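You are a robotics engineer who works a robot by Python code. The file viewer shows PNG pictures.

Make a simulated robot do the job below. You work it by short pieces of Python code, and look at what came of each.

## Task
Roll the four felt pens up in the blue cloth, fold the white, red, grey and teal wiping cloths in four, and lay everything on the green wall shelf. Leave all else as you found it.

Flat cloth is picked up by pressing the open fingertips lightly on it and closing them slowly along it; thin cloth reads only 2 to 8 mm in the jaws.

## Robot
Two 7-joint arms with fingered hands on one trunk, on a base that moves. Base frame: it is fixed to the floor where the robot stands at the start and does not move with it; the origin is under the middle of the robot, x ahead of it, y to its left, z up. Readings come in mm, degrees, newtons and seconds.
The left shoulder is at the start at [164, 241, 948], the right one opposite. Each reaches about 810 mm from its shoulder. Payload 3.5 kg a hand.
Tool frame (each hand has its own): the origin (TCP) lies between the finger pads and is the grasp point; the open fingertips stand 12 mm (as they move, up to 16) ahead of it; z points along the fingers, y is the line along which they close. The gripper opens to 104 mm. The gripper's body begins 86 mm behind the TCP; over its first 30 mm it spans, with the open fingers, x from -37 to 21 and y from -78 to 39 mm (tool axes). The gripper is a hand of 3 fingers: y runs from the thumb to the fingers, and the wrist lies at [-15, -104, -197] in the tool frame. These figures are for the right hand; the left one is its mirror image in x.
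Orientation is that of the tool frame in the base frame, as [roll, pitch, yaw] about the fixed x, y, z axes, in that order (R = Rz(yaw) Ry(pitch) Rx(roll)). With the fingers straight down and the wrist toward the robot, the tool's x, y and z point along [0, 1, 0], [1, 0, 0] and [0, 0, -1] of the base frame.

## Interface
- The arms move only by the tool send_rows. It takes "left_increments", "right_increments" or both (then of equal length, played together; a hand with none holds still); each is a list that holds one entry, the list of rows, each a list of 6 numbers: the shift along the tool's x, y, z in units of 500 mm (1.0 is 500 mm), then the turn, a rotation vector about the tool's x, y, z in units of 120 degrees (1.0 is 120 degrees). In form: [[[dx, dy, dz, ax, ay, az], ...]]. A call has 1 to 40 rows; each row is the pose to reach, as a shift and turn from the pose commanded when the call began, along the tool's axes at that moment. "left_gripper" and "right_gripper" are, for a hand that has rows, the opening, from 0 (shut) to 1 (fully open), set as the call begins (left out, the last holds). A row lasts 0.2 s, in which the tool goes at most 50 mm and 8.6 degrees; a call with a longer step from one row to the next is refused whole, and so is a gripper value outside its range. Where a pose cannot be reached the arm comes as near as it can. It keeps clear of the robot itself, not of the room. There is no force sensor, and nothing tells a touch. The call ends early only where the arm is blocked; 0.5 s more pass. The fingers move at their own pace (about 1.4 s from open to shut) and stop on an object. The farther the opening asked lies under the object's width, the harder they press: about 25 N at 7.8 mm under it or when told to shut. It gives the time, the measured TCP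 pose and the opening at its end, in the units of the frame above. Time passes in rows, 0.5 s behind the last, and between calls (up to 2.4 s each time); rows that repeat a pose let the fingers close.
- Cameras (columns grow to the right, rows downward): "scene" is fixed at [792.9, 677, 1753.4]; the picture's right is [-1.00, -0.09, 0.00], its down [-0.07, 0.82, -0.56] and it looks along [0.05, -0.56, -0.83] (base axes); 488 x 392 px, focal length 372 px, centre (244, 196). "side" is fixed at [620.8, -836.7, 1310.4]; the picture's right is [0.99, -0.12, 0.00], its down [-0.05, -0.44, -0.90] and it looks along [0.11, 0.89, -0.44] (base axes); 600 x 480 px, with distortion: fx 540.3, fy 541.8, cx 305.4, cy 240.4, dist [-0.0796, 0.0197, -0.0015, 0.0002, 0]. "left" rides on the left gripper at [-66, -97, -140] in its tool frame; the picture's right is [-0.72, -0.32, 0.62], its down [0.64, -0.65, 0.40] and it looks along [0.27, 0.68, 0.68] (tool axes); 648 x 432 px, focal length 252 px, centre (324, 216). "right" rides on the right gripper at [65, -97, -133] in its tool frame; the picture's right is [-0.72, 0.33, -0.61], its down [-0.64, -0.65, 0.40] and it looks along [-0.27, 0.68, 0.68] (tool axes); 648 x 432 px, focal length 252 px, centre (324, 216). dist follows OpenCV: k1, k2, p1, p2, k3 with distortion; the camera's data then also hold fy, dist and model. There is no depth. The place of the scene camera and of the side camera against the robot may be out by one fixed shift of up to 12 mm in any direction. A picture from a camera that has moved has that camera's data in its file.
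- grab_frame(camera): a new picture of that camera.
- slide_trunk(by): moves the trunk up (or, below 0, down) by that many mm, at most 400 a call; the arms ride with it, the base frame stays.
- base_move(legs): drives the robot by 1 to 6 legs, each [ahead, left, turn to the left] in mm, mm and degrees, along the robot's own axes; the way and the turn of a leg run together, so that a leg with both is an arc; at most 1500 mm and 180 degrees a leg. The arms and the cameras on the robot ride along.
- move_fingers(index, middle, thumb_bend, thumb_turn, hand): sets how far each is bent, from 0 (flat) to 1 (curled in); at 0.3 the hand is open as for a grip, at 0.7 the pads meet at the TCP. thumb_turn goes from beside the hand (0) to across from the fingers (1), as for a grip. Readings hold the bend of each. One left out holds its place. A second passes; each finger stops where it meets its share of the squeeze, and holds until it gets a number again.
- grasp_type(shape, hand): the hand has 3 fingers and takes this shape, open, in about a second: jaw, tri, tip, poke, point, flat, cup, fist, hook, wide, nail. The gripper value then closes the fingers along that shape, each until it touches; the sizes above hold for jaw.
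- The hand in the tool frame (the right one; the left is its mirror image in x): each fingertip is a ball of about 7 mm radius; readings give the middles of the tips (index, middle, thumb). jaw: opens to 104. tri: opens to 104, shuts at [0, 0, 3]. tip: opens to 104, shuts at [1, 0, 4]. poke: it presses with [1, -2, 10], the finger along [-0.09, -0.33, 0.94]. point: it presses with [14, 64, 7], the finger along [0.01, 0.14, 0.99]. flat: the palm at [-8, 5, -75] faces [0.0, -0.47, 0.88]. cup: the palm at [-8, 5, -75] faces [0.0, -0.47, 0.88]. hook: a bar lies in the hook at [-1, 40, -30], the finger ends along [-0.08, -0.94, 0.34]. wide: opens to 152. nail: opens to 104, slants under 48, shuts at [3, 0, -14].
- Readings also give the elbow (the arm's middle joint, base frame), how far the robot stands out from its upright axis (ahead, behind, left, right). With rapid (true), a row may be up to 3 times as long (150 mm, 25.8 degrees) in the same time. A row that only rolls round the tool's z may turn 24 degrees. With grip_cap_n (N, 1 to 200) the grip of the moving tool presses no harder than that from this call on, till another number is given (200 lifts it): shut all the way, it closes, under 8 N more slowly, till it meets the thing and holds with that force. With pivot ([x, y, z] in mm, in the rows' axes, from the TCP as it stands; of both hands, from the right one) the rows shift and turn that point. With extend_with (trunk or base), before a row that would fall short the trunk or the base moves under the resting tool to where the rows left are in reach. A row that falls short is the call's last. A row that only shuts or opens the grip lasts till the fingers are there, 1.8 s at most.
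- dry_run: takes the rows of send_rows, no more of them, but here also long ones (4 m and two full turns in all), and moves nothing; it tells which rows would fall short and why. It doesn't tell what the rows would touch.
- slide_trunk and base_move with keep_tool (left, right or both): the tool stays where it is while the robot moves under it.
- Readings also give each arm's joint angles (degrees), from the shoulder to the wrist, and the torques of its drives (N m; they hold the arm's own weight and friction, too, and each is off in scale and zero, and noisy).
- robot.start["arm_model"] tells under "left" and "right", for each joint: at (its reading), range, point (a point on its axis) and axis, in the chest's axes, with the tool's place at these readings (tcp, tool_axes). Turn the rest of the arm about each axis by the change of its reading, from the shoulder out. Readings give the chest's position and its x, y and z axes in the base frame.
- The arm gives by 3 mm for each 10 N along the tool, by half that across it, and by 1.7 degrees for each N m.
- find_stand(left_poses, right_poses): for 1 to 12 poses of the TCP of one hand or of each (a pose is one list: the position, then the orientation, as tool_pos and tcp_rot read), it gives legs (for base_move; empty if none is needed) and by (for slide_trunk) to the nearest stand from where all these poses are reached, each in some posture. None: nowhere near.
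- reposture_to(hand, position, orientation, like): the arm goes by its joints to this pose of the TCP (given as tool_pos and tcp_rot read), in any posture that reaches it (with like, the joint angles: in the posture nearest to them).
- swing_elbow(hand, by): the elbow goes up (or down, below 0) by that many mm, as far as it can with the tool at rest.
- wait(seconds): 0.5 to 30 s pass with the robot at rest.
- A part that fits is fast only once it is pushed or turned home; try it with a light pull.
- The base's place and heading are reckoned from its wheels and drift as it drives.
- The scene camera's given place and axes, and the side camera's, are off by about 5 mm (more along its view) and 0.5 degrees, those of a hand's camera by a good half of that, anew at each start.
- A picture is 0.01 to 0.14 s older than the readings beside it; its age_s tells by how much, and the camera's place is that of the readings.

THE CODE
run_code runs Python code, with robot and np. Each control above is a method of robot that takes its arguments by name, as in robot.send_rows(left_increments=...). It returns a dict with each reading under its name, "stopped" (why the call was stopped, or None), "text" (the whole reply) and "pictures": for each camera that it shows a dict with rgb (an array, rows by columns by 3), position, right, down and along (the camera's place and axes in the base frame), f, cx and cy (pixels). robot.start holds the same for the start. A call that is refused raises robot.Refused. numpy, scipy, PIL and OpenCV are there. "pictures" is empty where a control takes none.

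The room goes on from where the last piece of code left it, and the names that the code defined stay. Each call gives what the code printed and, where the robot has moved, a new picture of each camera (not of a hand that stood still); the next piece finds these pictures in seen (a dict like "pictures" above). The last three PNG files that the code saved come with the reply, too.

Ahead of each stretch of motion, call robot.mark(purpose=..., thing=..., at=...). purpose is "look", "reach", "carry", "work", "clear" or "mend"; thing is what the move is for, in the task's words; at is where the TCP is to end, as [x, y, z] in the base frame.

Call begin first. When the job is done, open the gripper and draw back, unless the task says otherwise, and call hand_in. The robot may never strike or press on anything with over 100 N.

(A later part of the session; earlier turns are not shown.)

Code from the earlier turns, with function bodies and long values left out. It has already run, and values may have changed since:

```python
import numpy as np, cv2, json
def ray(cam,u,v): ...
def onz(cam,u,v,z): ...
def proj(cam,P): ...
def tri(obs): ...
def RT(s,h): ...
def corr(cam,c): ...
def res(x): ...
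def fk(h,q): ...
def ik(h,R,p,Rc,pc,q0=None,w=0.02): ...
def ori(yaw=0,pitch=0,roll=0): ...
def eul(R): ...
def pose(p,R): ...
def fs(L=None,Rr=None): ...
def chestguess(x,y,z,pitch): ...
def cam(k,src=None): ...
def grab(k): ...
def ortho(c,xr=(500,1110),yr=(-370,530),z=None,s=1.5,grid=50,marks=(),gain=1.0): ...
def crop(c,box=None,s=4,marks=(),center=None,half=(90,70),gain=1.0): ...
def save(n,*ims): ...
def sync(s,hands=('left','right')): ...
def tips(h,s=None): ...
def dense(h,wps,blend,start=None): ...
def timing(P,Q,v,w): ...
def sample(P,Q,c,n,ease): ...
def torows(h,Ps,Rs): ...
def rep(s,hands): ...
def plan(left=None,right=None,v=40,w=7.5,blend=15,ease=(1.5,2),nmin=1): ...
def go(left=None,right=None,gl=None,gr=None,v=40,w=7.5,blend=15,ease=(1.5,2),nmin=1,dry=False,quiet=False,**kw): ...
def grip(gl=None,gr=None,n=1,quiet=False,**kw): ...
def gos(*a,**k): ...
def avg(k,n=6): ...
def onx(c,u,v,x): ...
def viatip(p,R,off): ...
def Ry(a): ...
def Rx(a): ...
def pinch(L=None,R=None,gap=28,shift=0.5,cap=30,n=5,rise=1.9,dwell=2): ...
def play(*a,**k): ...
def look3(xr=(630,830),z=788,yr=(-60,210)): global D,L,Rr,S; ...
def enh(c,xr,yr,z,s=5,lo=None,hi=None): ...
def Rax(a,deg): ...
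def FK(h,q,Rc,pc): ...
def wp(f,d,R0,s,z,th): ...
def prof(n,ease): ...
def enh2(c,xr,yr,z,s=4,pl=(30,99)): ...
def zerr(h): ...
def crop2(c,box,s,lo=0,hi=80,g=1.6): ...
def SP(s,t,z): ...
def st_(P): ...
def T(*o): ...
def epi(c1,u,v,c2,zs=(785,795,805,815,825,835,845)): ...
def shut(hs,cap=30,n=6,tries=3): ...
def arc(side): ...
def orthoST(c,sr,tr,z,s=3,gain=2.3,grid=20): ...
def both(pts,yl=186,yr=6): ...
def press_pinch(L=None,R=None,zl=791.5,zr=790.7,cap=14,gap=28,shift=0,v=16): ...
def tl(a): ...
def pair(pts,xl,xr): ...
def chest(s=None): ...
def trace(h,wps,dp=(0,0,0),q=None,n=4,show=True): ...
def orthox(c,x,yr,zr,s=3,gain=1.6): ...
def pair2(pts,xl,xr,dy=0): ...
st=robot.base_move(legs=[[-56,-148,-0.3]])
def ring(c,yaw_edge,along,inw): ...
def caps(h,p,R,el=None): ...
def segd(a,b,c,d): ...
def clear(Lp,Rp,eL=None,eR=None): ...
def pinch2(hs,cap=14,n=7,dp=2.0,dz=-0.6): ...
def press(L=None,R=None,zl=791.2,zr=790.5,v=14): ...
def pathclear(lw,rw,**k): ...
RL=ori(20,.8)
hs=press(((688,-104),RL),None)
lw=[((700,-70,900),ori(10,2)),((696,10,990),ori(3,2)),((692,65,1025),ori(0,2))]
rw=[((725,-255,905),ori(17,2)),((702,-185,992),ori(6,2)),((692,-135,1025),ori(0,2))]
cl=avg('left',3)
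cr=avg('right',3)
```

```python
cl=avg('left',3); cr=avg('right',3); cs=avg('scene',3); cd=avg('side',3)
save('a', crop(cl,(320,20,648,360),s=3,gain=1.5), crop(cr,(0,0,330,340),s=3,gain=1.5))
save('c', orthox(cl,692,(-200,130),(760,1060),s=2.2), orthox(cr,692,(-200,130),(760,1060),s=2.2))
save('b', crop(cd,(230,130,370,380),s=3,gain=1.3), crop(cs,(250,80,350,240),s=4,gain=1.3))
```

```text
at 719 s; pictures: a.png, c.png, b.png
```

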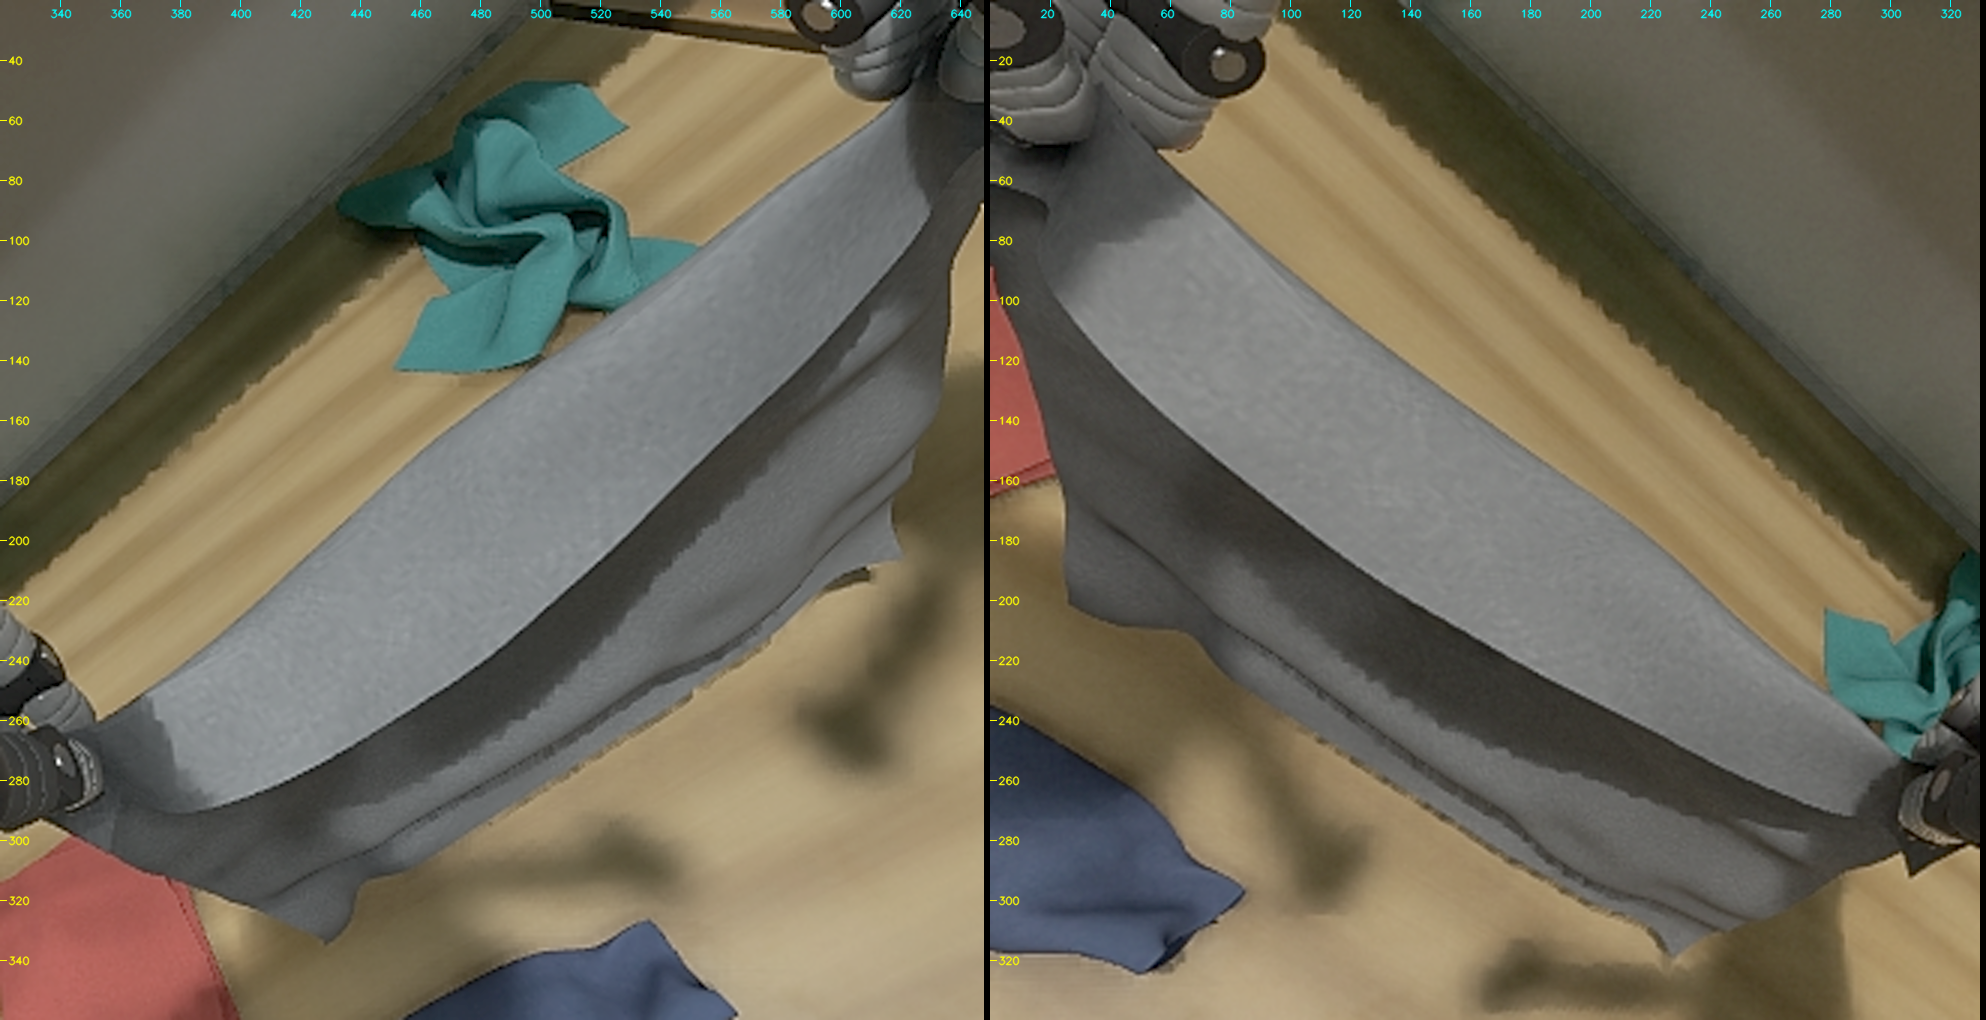

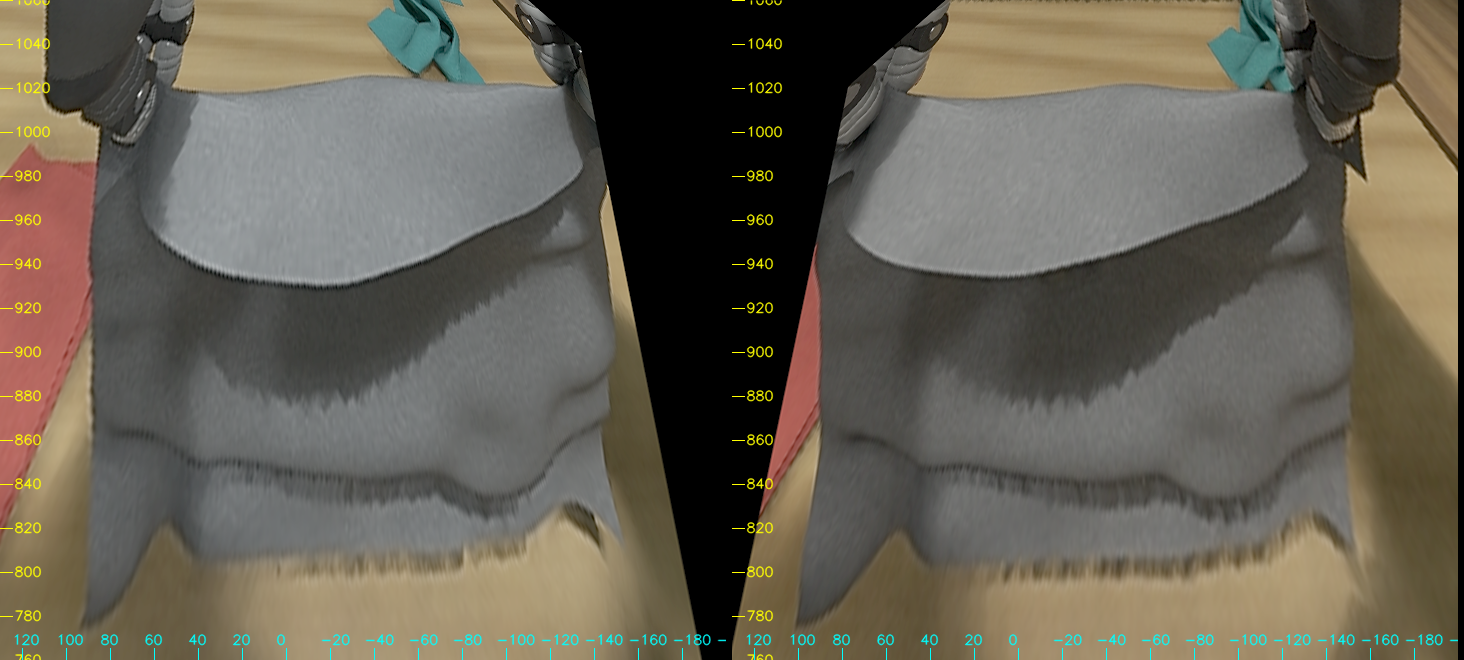

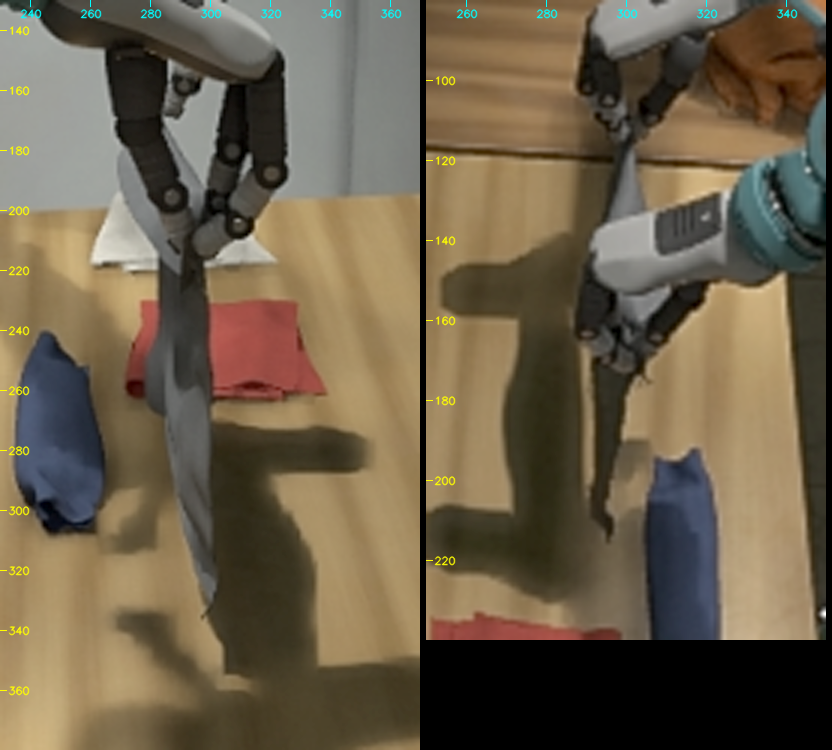

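```python
A=T((cl,429,334),(cr,26,201)); B=T((cl,620,207),(cr,227,319))
print(np.linalg.norm(A-B))
# margin edge mid: epipolar match
def ray(c,u,v):
    d=np.array(c['along'])+np.array(c['right'])*(u-c['cx'])/c['f']+np.array(c['down'])*(v-c['cy'])/c['f']
    return np.array(c['position']),d/np.linalg.norm(d)
def curve3(c1,pts1,c2,pts2):
    pts2=np.array(pts2,float)
    t=np.linspace(0,len(pts2)-1,400); dense2=np.c_[np.interp(t,np.arange(len(pts2)),pts2[:,0]),np.interp(t,np.arange(len(pts2)),pts2[:,1])]
    out=[]
    for u,v in pts1:
        o,d=ray(c1,u,v); best=None
        for u2,v2 in dense2:
            o2,d2=ray(c2,u2,v2); n=np.cross(d,d2); e=abs((o2-o)@n)/np.linalg.norm(n)
            if best is None or e<best[0]:
                s=np.linalg.lstsq(np.c_[d,-d2],o2-o,rcond=None)[0]; best=(e,o+d*s[0])
        out.append(best); print((u,v),best[1].round(1),round(best[0],1))
    return out
curve3(cl,[(385,291),(420,278),(480,240),(540,186),(600,124),(628,90)],cr,[(18,90),(40,122),(80,157),(120,188),(160,213),(200,235),(240,256),(270,269),(288,272)]);
```

```text
[680.5  81.2 819.8] s,t,z [ 661.6 -177.1  819.8] [0.7, 0.7]
[ 690.5 -150.6  816.1] s,t,z [ 584.9 -395.9  816.1] [0.4, 0.4]
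232.04510337432248
(385, 291) [671.1  48.4 999.1] 0.0
(420, 278) [ 654.6   20.1 1022.6] 0.0
(480, 240) [676.9 -21.1 967.7] 0.0
(540, 186) [686.4 -73.8 963. ] 0.0
(600, 124) [ 696.9 -124.8  964.6] 0.0
(628, 90) [ 689.7 -130.4  991.1] 1.1
at 719 s; pictures: none, as the robot has not moved
```

```python
robot.mark(purpose='work',thing='grey cloth, first fold: lay the lower half',at=[800,-35,874])
pts=[(686,1000,ori(0,3)),(692,985,ori(0,5)),(748,928,ori(0,10)),(800,874,ori(0,12))]
lw=[((x+2,68,z),R) for x,z,R in pts]; rw=[((x-2,-138,z),R) for x,z,R in pts]
print(pathclear(lw,rw,v=22))
gos(lw,rw,v=22,blend=10)
cl=avg('left',3); cr=avg('right',3); cs=avg('scene',3); cd=avg('side',3)
save('a', ortho(cl,(640,860),(-190,120),z=783,s=2.5,grid=20,gain=1.4), ortho(cr,(640,860),(-190,120),z=783,s=2.5,grid=20,gain=1.4))
save('b', crop(cd,(230,180,420,380),s=3,gain=1.3), crop(cs,(230,80,350,240),s=4,gain=1.3))
```

```text
(21, 'cam', 'cam', 0)
left p [801.8  68.  873.7] err [-0.2  0.  -0.3] rot err 0.2 w 0.0 q [78, 34, -76, 100, 27, -72, 68] tipz [870.1 870.9 869.2]
right p [ 798.6 -138.5  873.8] err [ 0.6 -0.5 -0.2] rot err 0.1 w 0.0 q [107, 20, -114, 94, 40, -62, 96] tipz [870.2 870.3 868.3]
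at 722 s; pictures: scene, right, left, side, a.png, b.png
```

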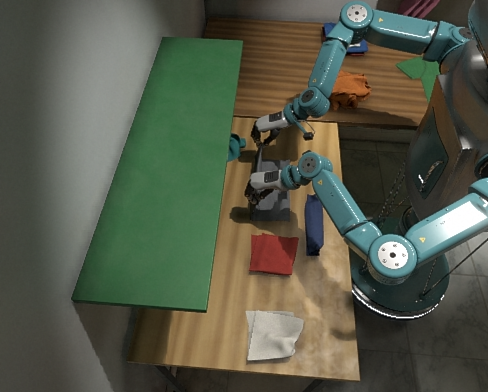

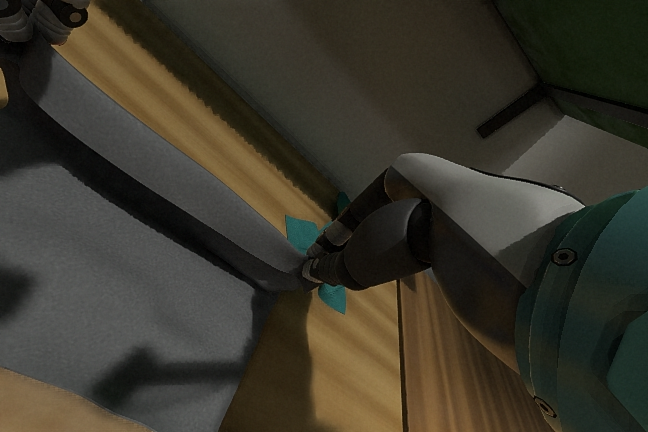

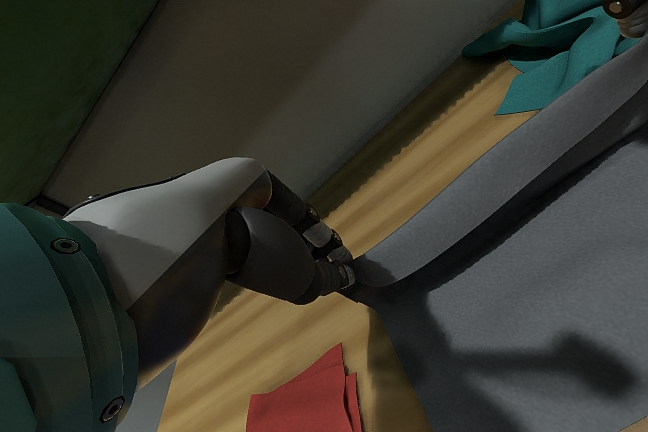

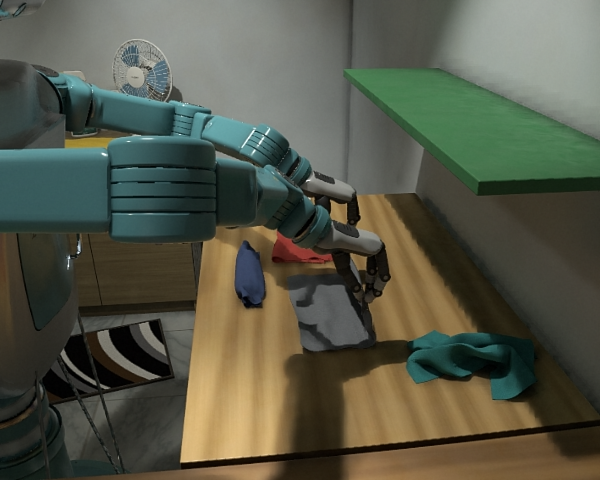

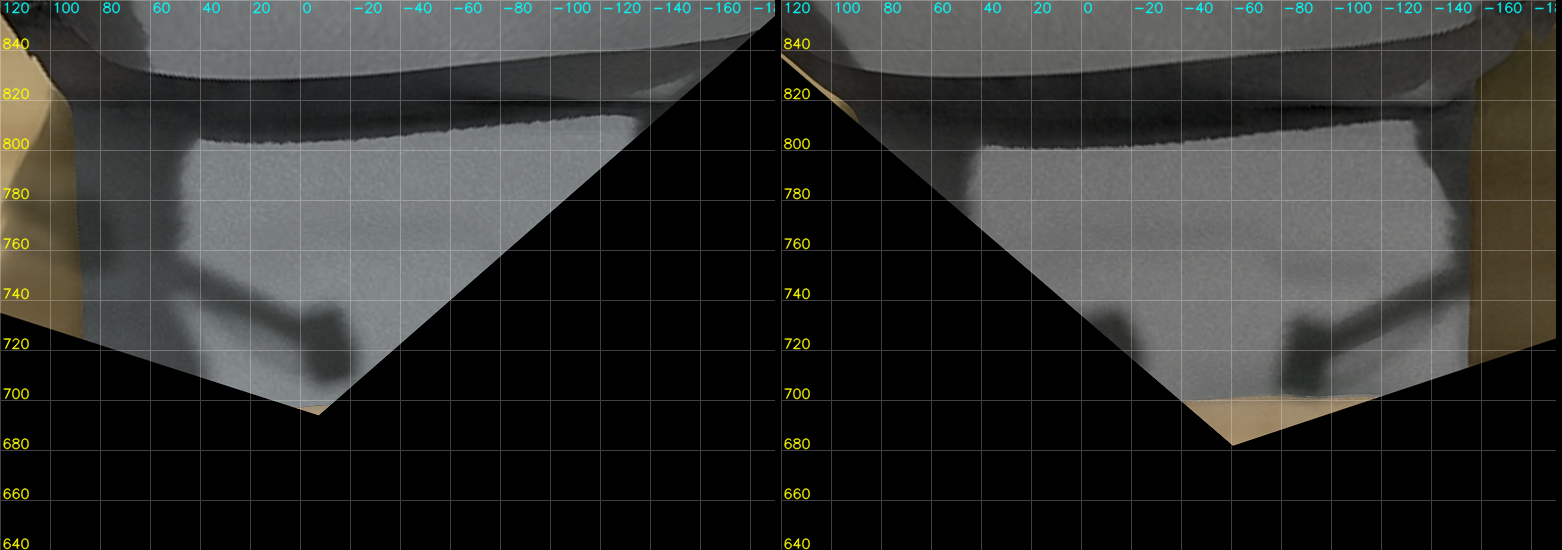

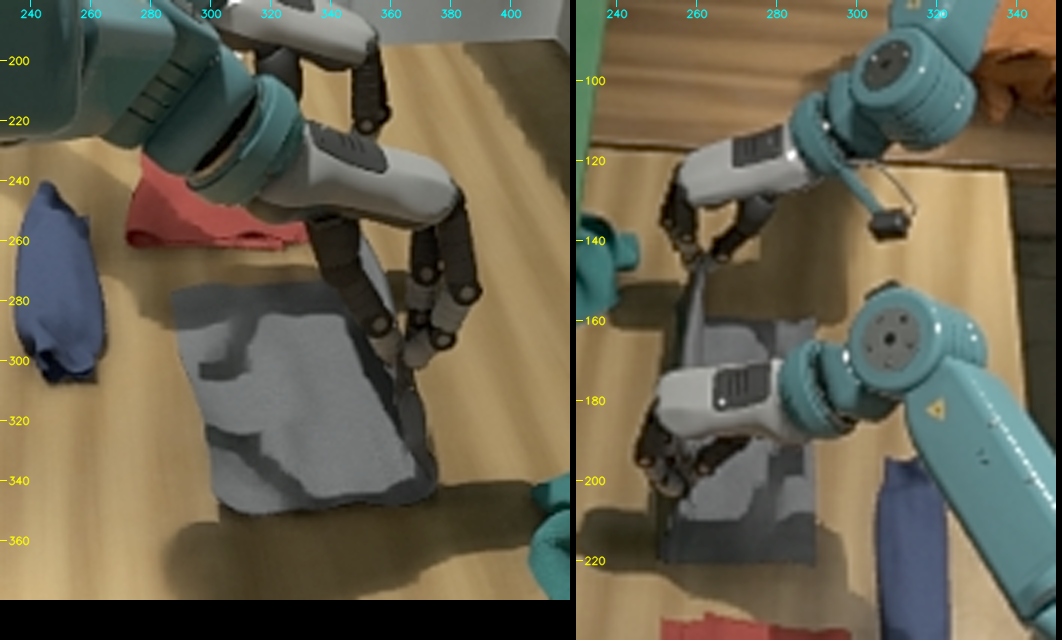

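```python
cs=avg('scene',8); cd=avg('side',8)
save('b', crop(cd,(280,310,350,365),s=12,gain=1.5), crop(cs,(265,145,310,185),s=16,gain=1.5))
save('a', ortho(cd,(660,860),(-190,120),z=783,s=2.5,grid=20,gain=1.4), ortho(cs,(660,860),(-190,120),z=783,s=2.5,grid=20,gain=1.4))
```

```text
at 722 s; pictures: b.png, a.png
```

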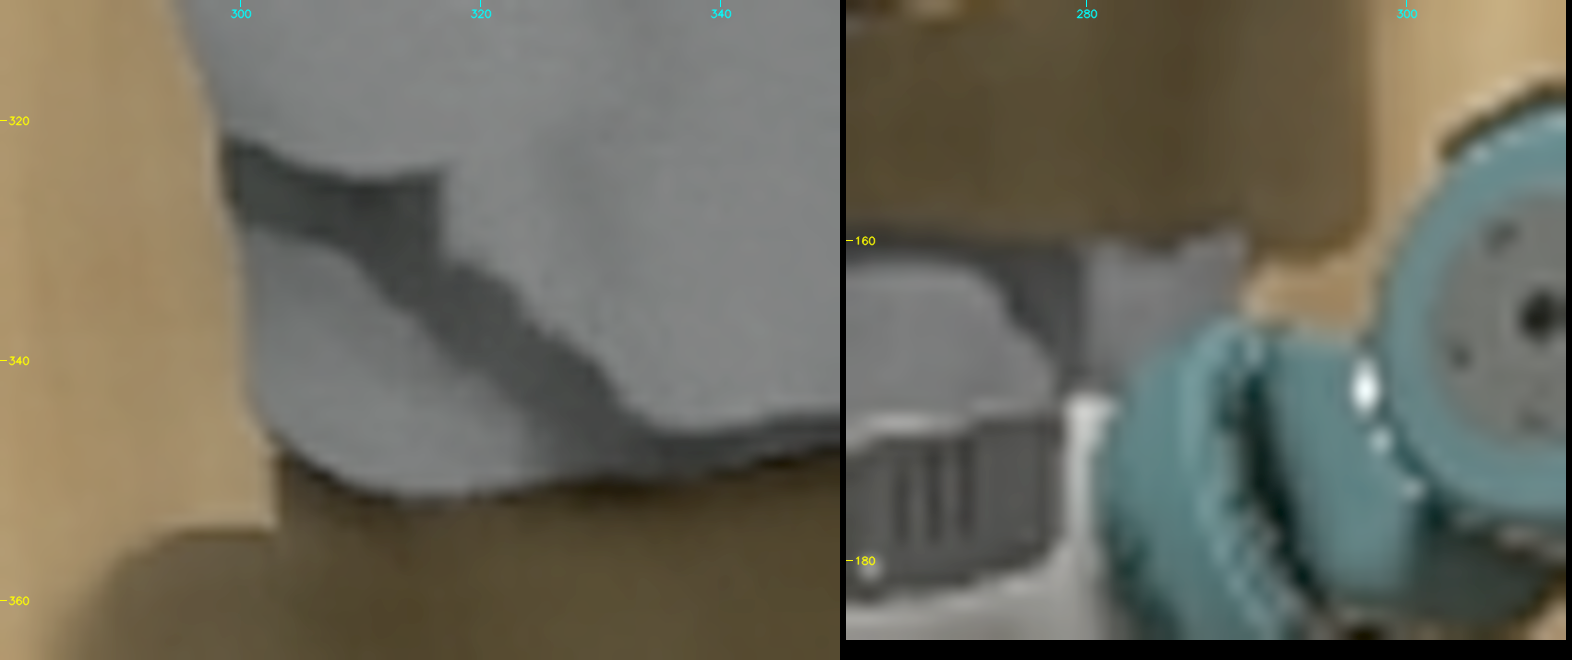

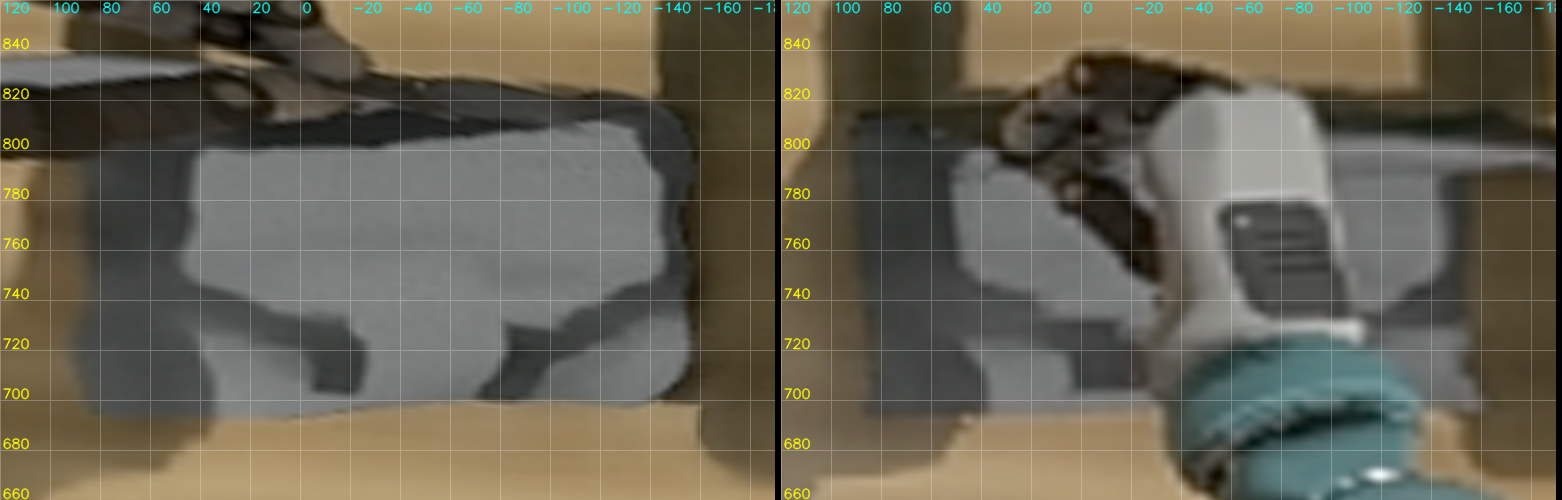

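```python
robot.mark(purpose='work',thing='grey cloth, first fold',at=[735,-34,830])
pts=[(772,869,ori(0,6)),(742,850,ori(0,0)),(733,832,ori(0,-3))]
lw=[((x-1,70,z),R) for x,z,R in pts]; rw=[((x+1,-138,z),R) for x,z,R in pts]
trace('left',lw+[((738,70,796),ori(0,-3))]); trace('right',rw+[((738,-138,796),ori(0,-3))])
gos(lw,rw,v=22,blend=10)
cl=avg('left',3); cr=avg('right',3); cs=avg('scene',3); cd=avg('side',3)
save('a', ortho(cl,(660,860),(-190,120),z=785,s=2.5,grid=20,gain=1.4), ortho(cr,(660,860),(-190,120),z=785,s=2.5,grid=20,gain=1.4))
save('b', crop(cd,(260,220,400,380),s=5,gain=1.3), crop(cs,(230,100,330,240),s=5,gain=1.3))
```

```text
left [741.  70. 850.] q [ 84.  38. -84. 105.  41. -76.  72.] err 0.0 margin 39 elbow [ 503.  331. 1059.] wrist [ 637.   85. 1047.]
left [732.  70. 832.] q [ 82.  38. -84. 104.  42. -75.  71.] err 0.0 margin 40 elbow [ 502.  329. 1052.] wrist [ 638.   85. 1034.]
left [738.  70. 796.] q [ 75.  36. -80. 100.  37. -73.  68.] err 0.0 margin 42 elbow [ 494.  321. 1020.] wrist [644.  85. 998.]
right [ 743. -138.  850.] q [ 88.  25. -89.  99.  41. -78.  79.] err 0.0 margin 37 elbow [ 535. -413. 1067.] wrist [ 639. -153. 1047.]
right [ 734. -138.  832.] q [ 86.  24. -89.  97.  43. -78.  78.] err 0.0 margin 37 elbow [ 534. -411. 1058.] wrist [ 640. -153. 1034.]
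right [ 738. -138.  796.] q [ 79.  23. -85.  94.  36. -76.  75.] err 0.0 margin 39 elbow [ 524. -405. 1024.] wrist [ 644. -153.  998.]
left p [731.4  69.6 831.8] err [-0.6 -0.4 -0.2] rot err 0.2 w 0.0 q [76, 37, -77, 104, 39, -79, 68] tipz [827.1 828.3 829.3]
right p [ 734.6 -138.7  832.1] err [ 0.6 -0.7  0.1] rot err 0.1 w 0.0 q [105, 21, -114, 97, 54, -63, 91] tipz [827.  827.9 828.5]
at 723 s; pictures: scene, right, left, side, a.png, b.png
```

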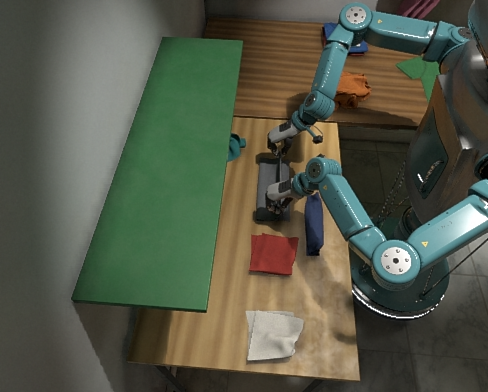

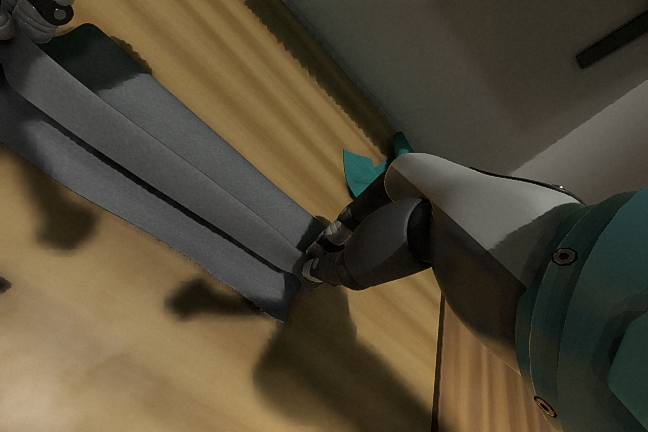

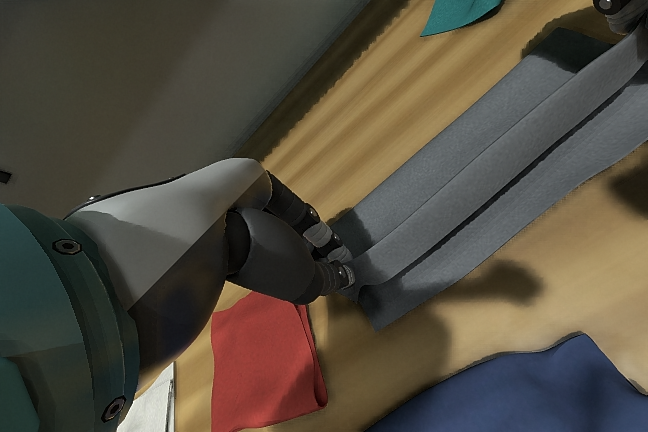

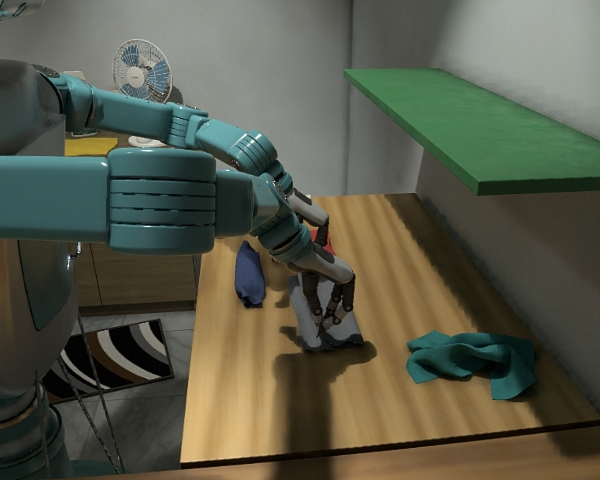

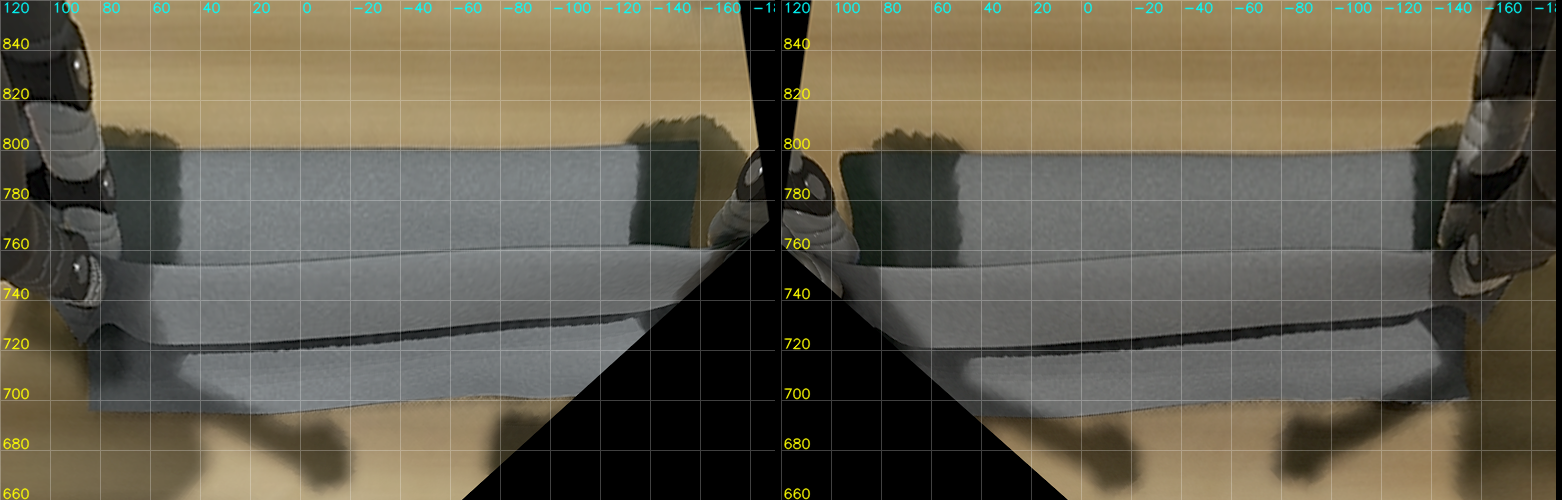

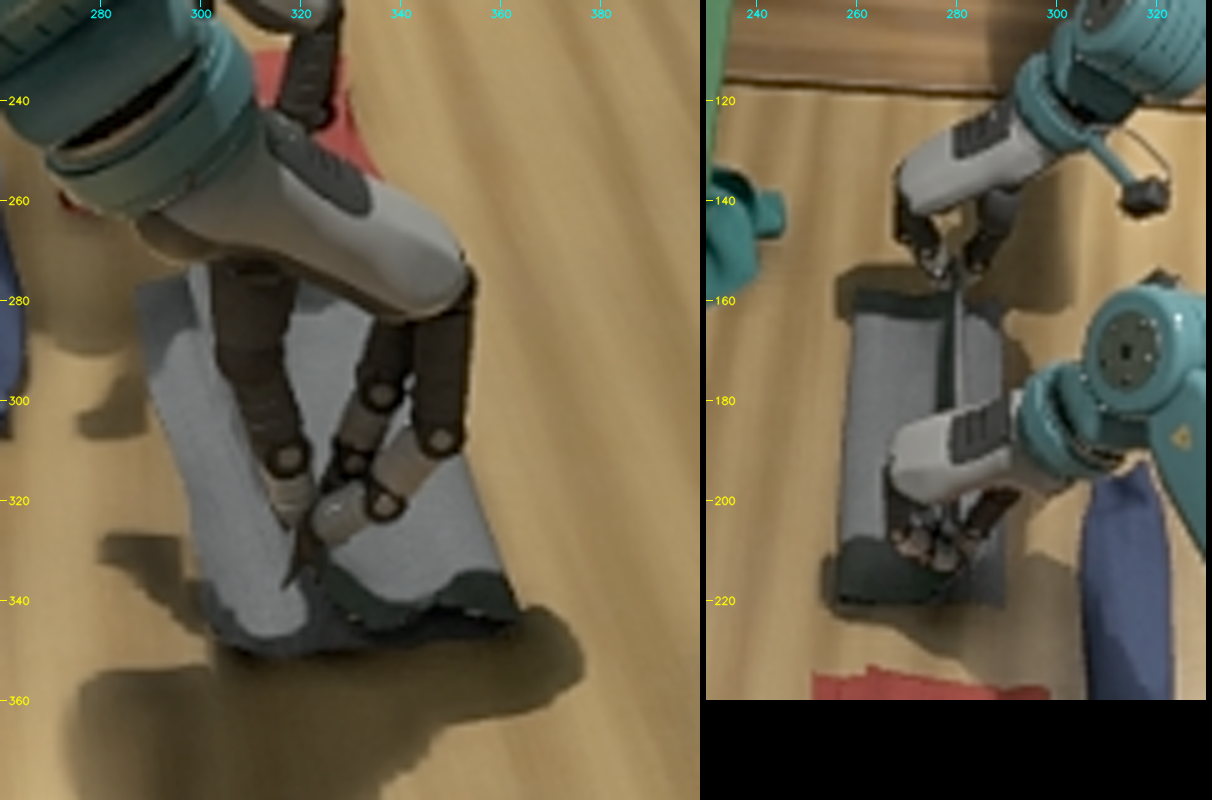

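```python
pts=[(800,880,ori(0,-12)),(772,850,ori(0,-30)),(752,826,ori(0,-34)),(735,803,ori(0,-25))]
lw=[((x-1,70,z),R) for x,z,R in pts]; rw=[((x+1,-138,z),R) for x,z,R in pts]
trace('left',lw); trace('right',rw)
print(pathclear(lw,rw,v=22))
print(go(lw,rw,v=22,dry=True))
```

```text
left [771.  70. 850.] q [ 94.  20. -89.  60.  80. -80.  41.] err 0.0 margin 35 elbow [ 549.  242. 1096.] wrist [ 779.   85. 1073.]
left [751.  70. 826.] q [ 92.  20. -90.  60.  82. -81.  41.] err 0.0 margin 34 elbow [ 547.  244. 1084.] wrist [ 775.   85. 1048.]
left [734.  70. 803.] q [ 87.  28. -88.  79.  69. -76.  53.] err 0.0 margin 39 elbow [ 529.  284. 1065.] wrist [ 723.   85. 1026.]
right [ 773. -138.  850.] q [ 94.   7. -88.  49.  79. -81.  43.] err 0.0 margin 30 elbow [ 557. -320. 1094.] wrist [ 781. -153. 1073.]
right [ 753. -138.  826.] q [ 91.   7. -89.  50.  80. -82.  43.] err 0.0 margin 30 elbow [ 555. -321. 1081.] wrist [ 777. -153. 1048.]
right [ 736. -138.  803.] q [ 88.  16. -90.  71.  69. -77.  58.] err 0.0 margin 38 elbow [ 547. -366. 1065.] wrist [ 725. -153. 1026.]
(28, 'cam', 'cam', 0)
dry 10 ok
True
at 723 s; pictures: scene, side
```

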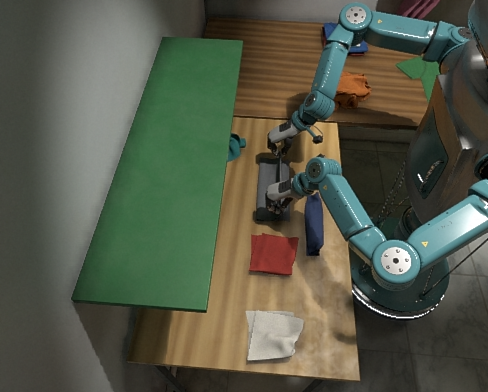

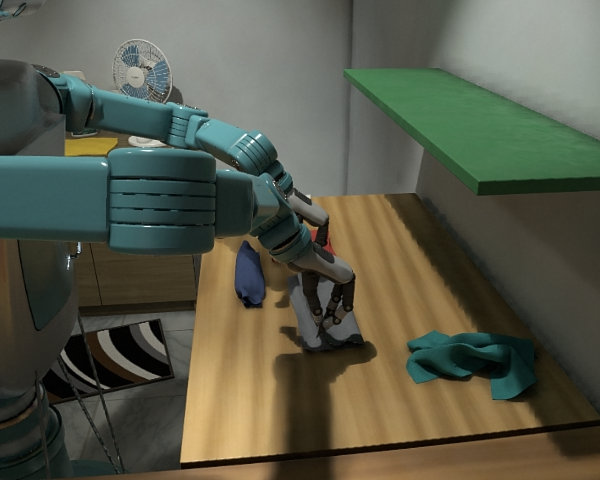

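```python
robot.mark(purpose='mend',thing='grey cloth, first fold rolled too far',at=[768,-34,842])
pts=[(775,868,ori(0,-8)),(803,880,ori(0,-13)),(790,864,ori(0,-24)),(768,842,ori(0,-33))]
lw=[((x-1,71,z),R) for x,z,R in pts]; rw=[((x+1,-139,z),R) for x,z,R in pts]
gos(lw,rw,v=20,blend=5)
cl=avg('left',3); cr=avg('right',3); cs=avg('scene',3); cd=avg('side',3)
save('a', ortho(cl,(660,860),(-190,120),z=785,s=2.5,grid=20,gain=1.4), ortho(cr,(660,860),(-190,120),z=785,s=2.5,grid=20,gain=1.4))
save('b', crop(cd,(260,220,400,380),s=5,gain=1.3), crop(cs,(230,100,330,240),s=5,gain=1.3))
```

```text
left p [767.   70.3 842.1] err [-0.  -0.7  0.1] rot err 0.3 w 0.0 q [85, 17, -71, 56, 67, -90, 36] tipz [836.2 838.1 844. ]
right p [ 769.  -139.6  842. ] err [ 0.  -0.6  0. ] rot err 0.2 w 0.0 q [98, 4, -101, 44, 93, -77, 40] tipz [834.4 837.  842.6]
at 726 s; pictures: scene, right, left, side, a.png, b.png
```

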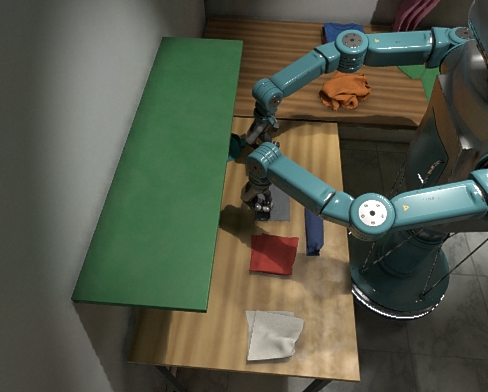

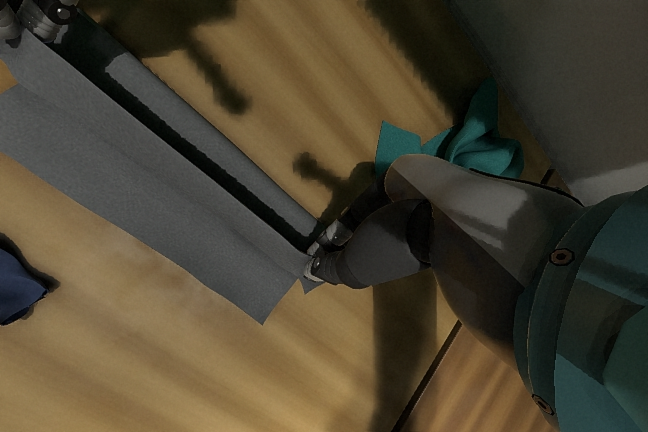

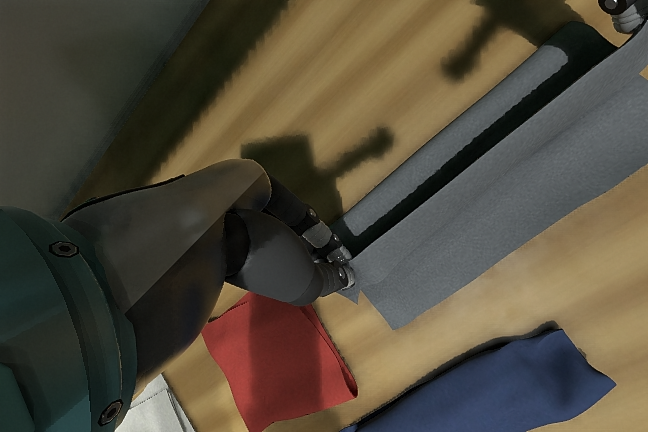

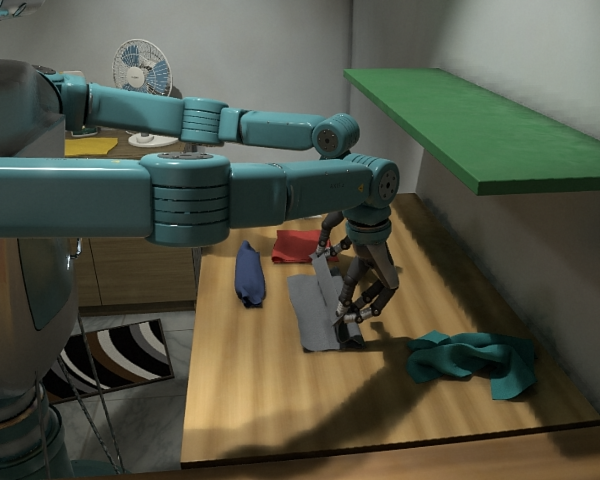

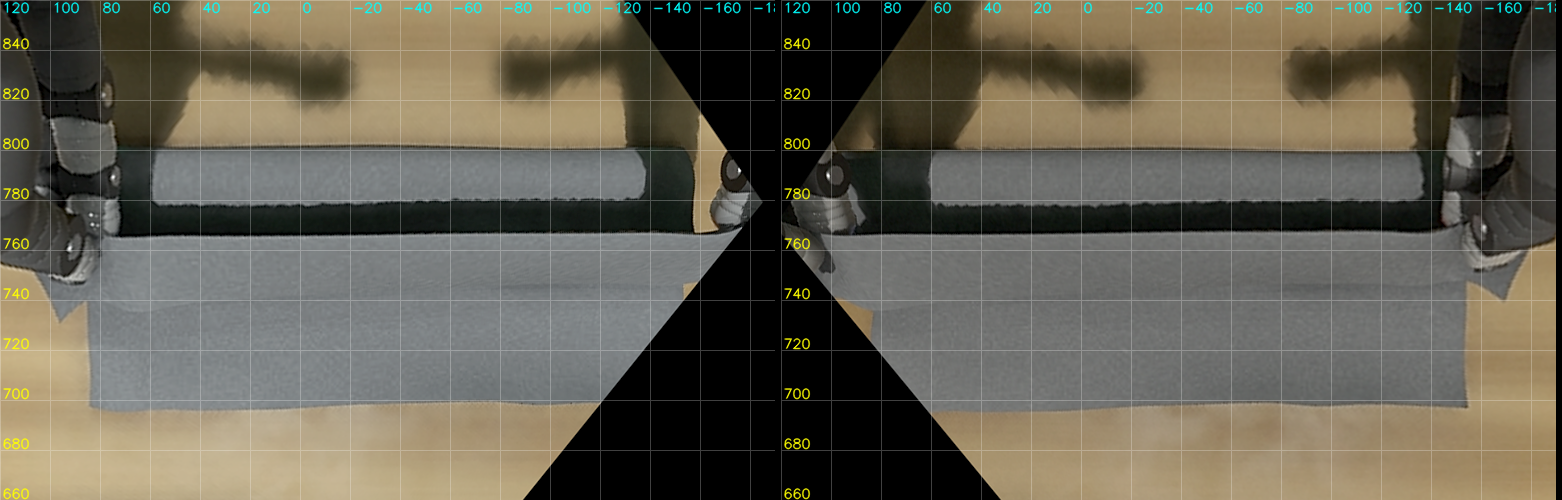

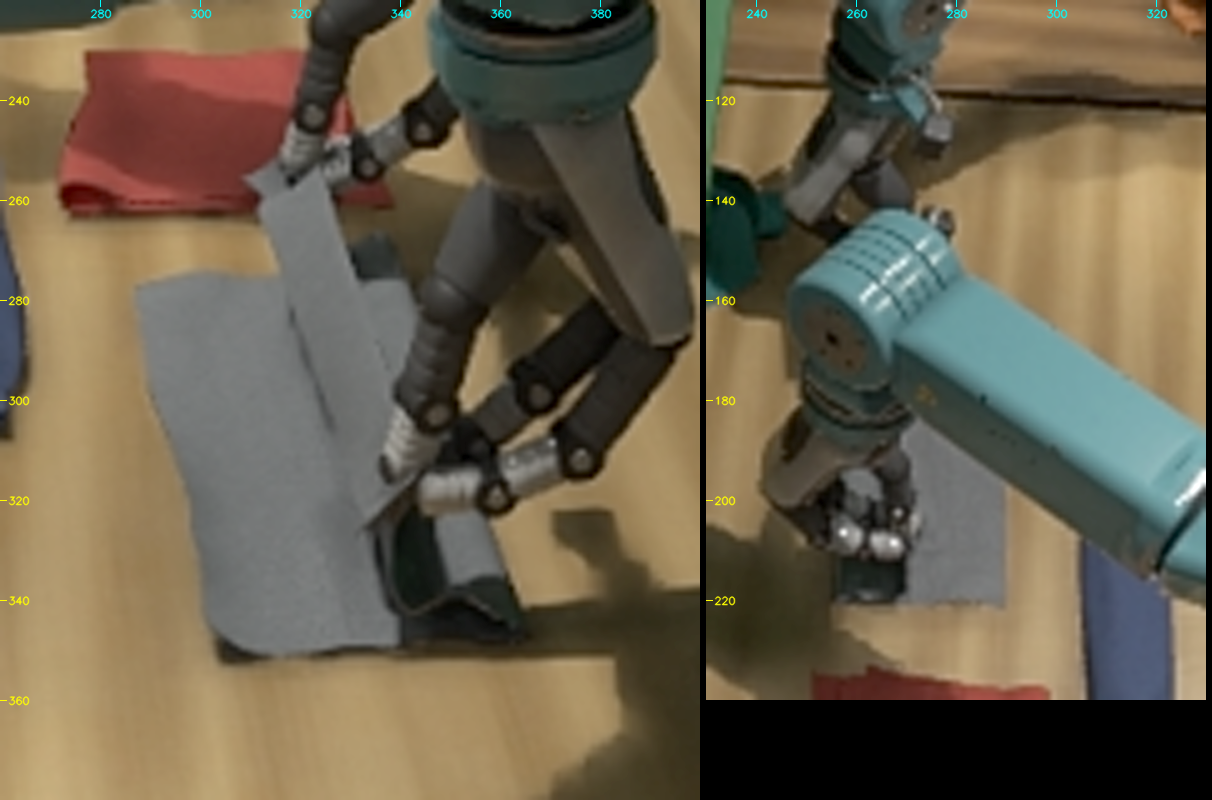

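```python
robot.mark(purpose='work',thing='grey cloth, first fold: edge onto edge',at=[719,-34,801])
pts=[(742,833,ori(0,-34)),(721,820,ori(0,-32)),(719,802,ori(0,-18))]
lw=[((x+1,69,z),R) for x,z,R in pts]; rw=[((x-1,-140,z),R) for x,z,R in pts]
gos(lw,rw,v=16,blend=6)
cl=avg('left',3); cr=avg('right',3); cs=avg('scene',3); cd=avg('side',3)
save('a', ortho(cl,(660,860),(-190,120),z=787,s=2.5,grid=20,gain=1.4), ortho(cr,(660,860),(-190,120),z=787,s=2.5,grid=20,gain=1.4))
save('b', crop(cd,(260,220,400,380),s=5,gain=1.3), crop(cs,(230,100,330,240),s=5,gain=1.3))
```

```text
left p [720.2  68.1 802.1] err [ 0.2 -0.9  0.1] rot err 0.2 w 0.0 q [76, 32, -75, 92, 53, -81, 58] tipz [796.6 798.2 801.8]
right p [ 717.5 -140.5  802.4] err [-0.5 -0.5  0.4] rot err 0.3 w 0.0 q [102, 18, -112, 86, 73, -62, 75] tipz [795.8 797.5 800.9]
at 727 s; pictures: scene, right, left, side, a.png, b.png
```

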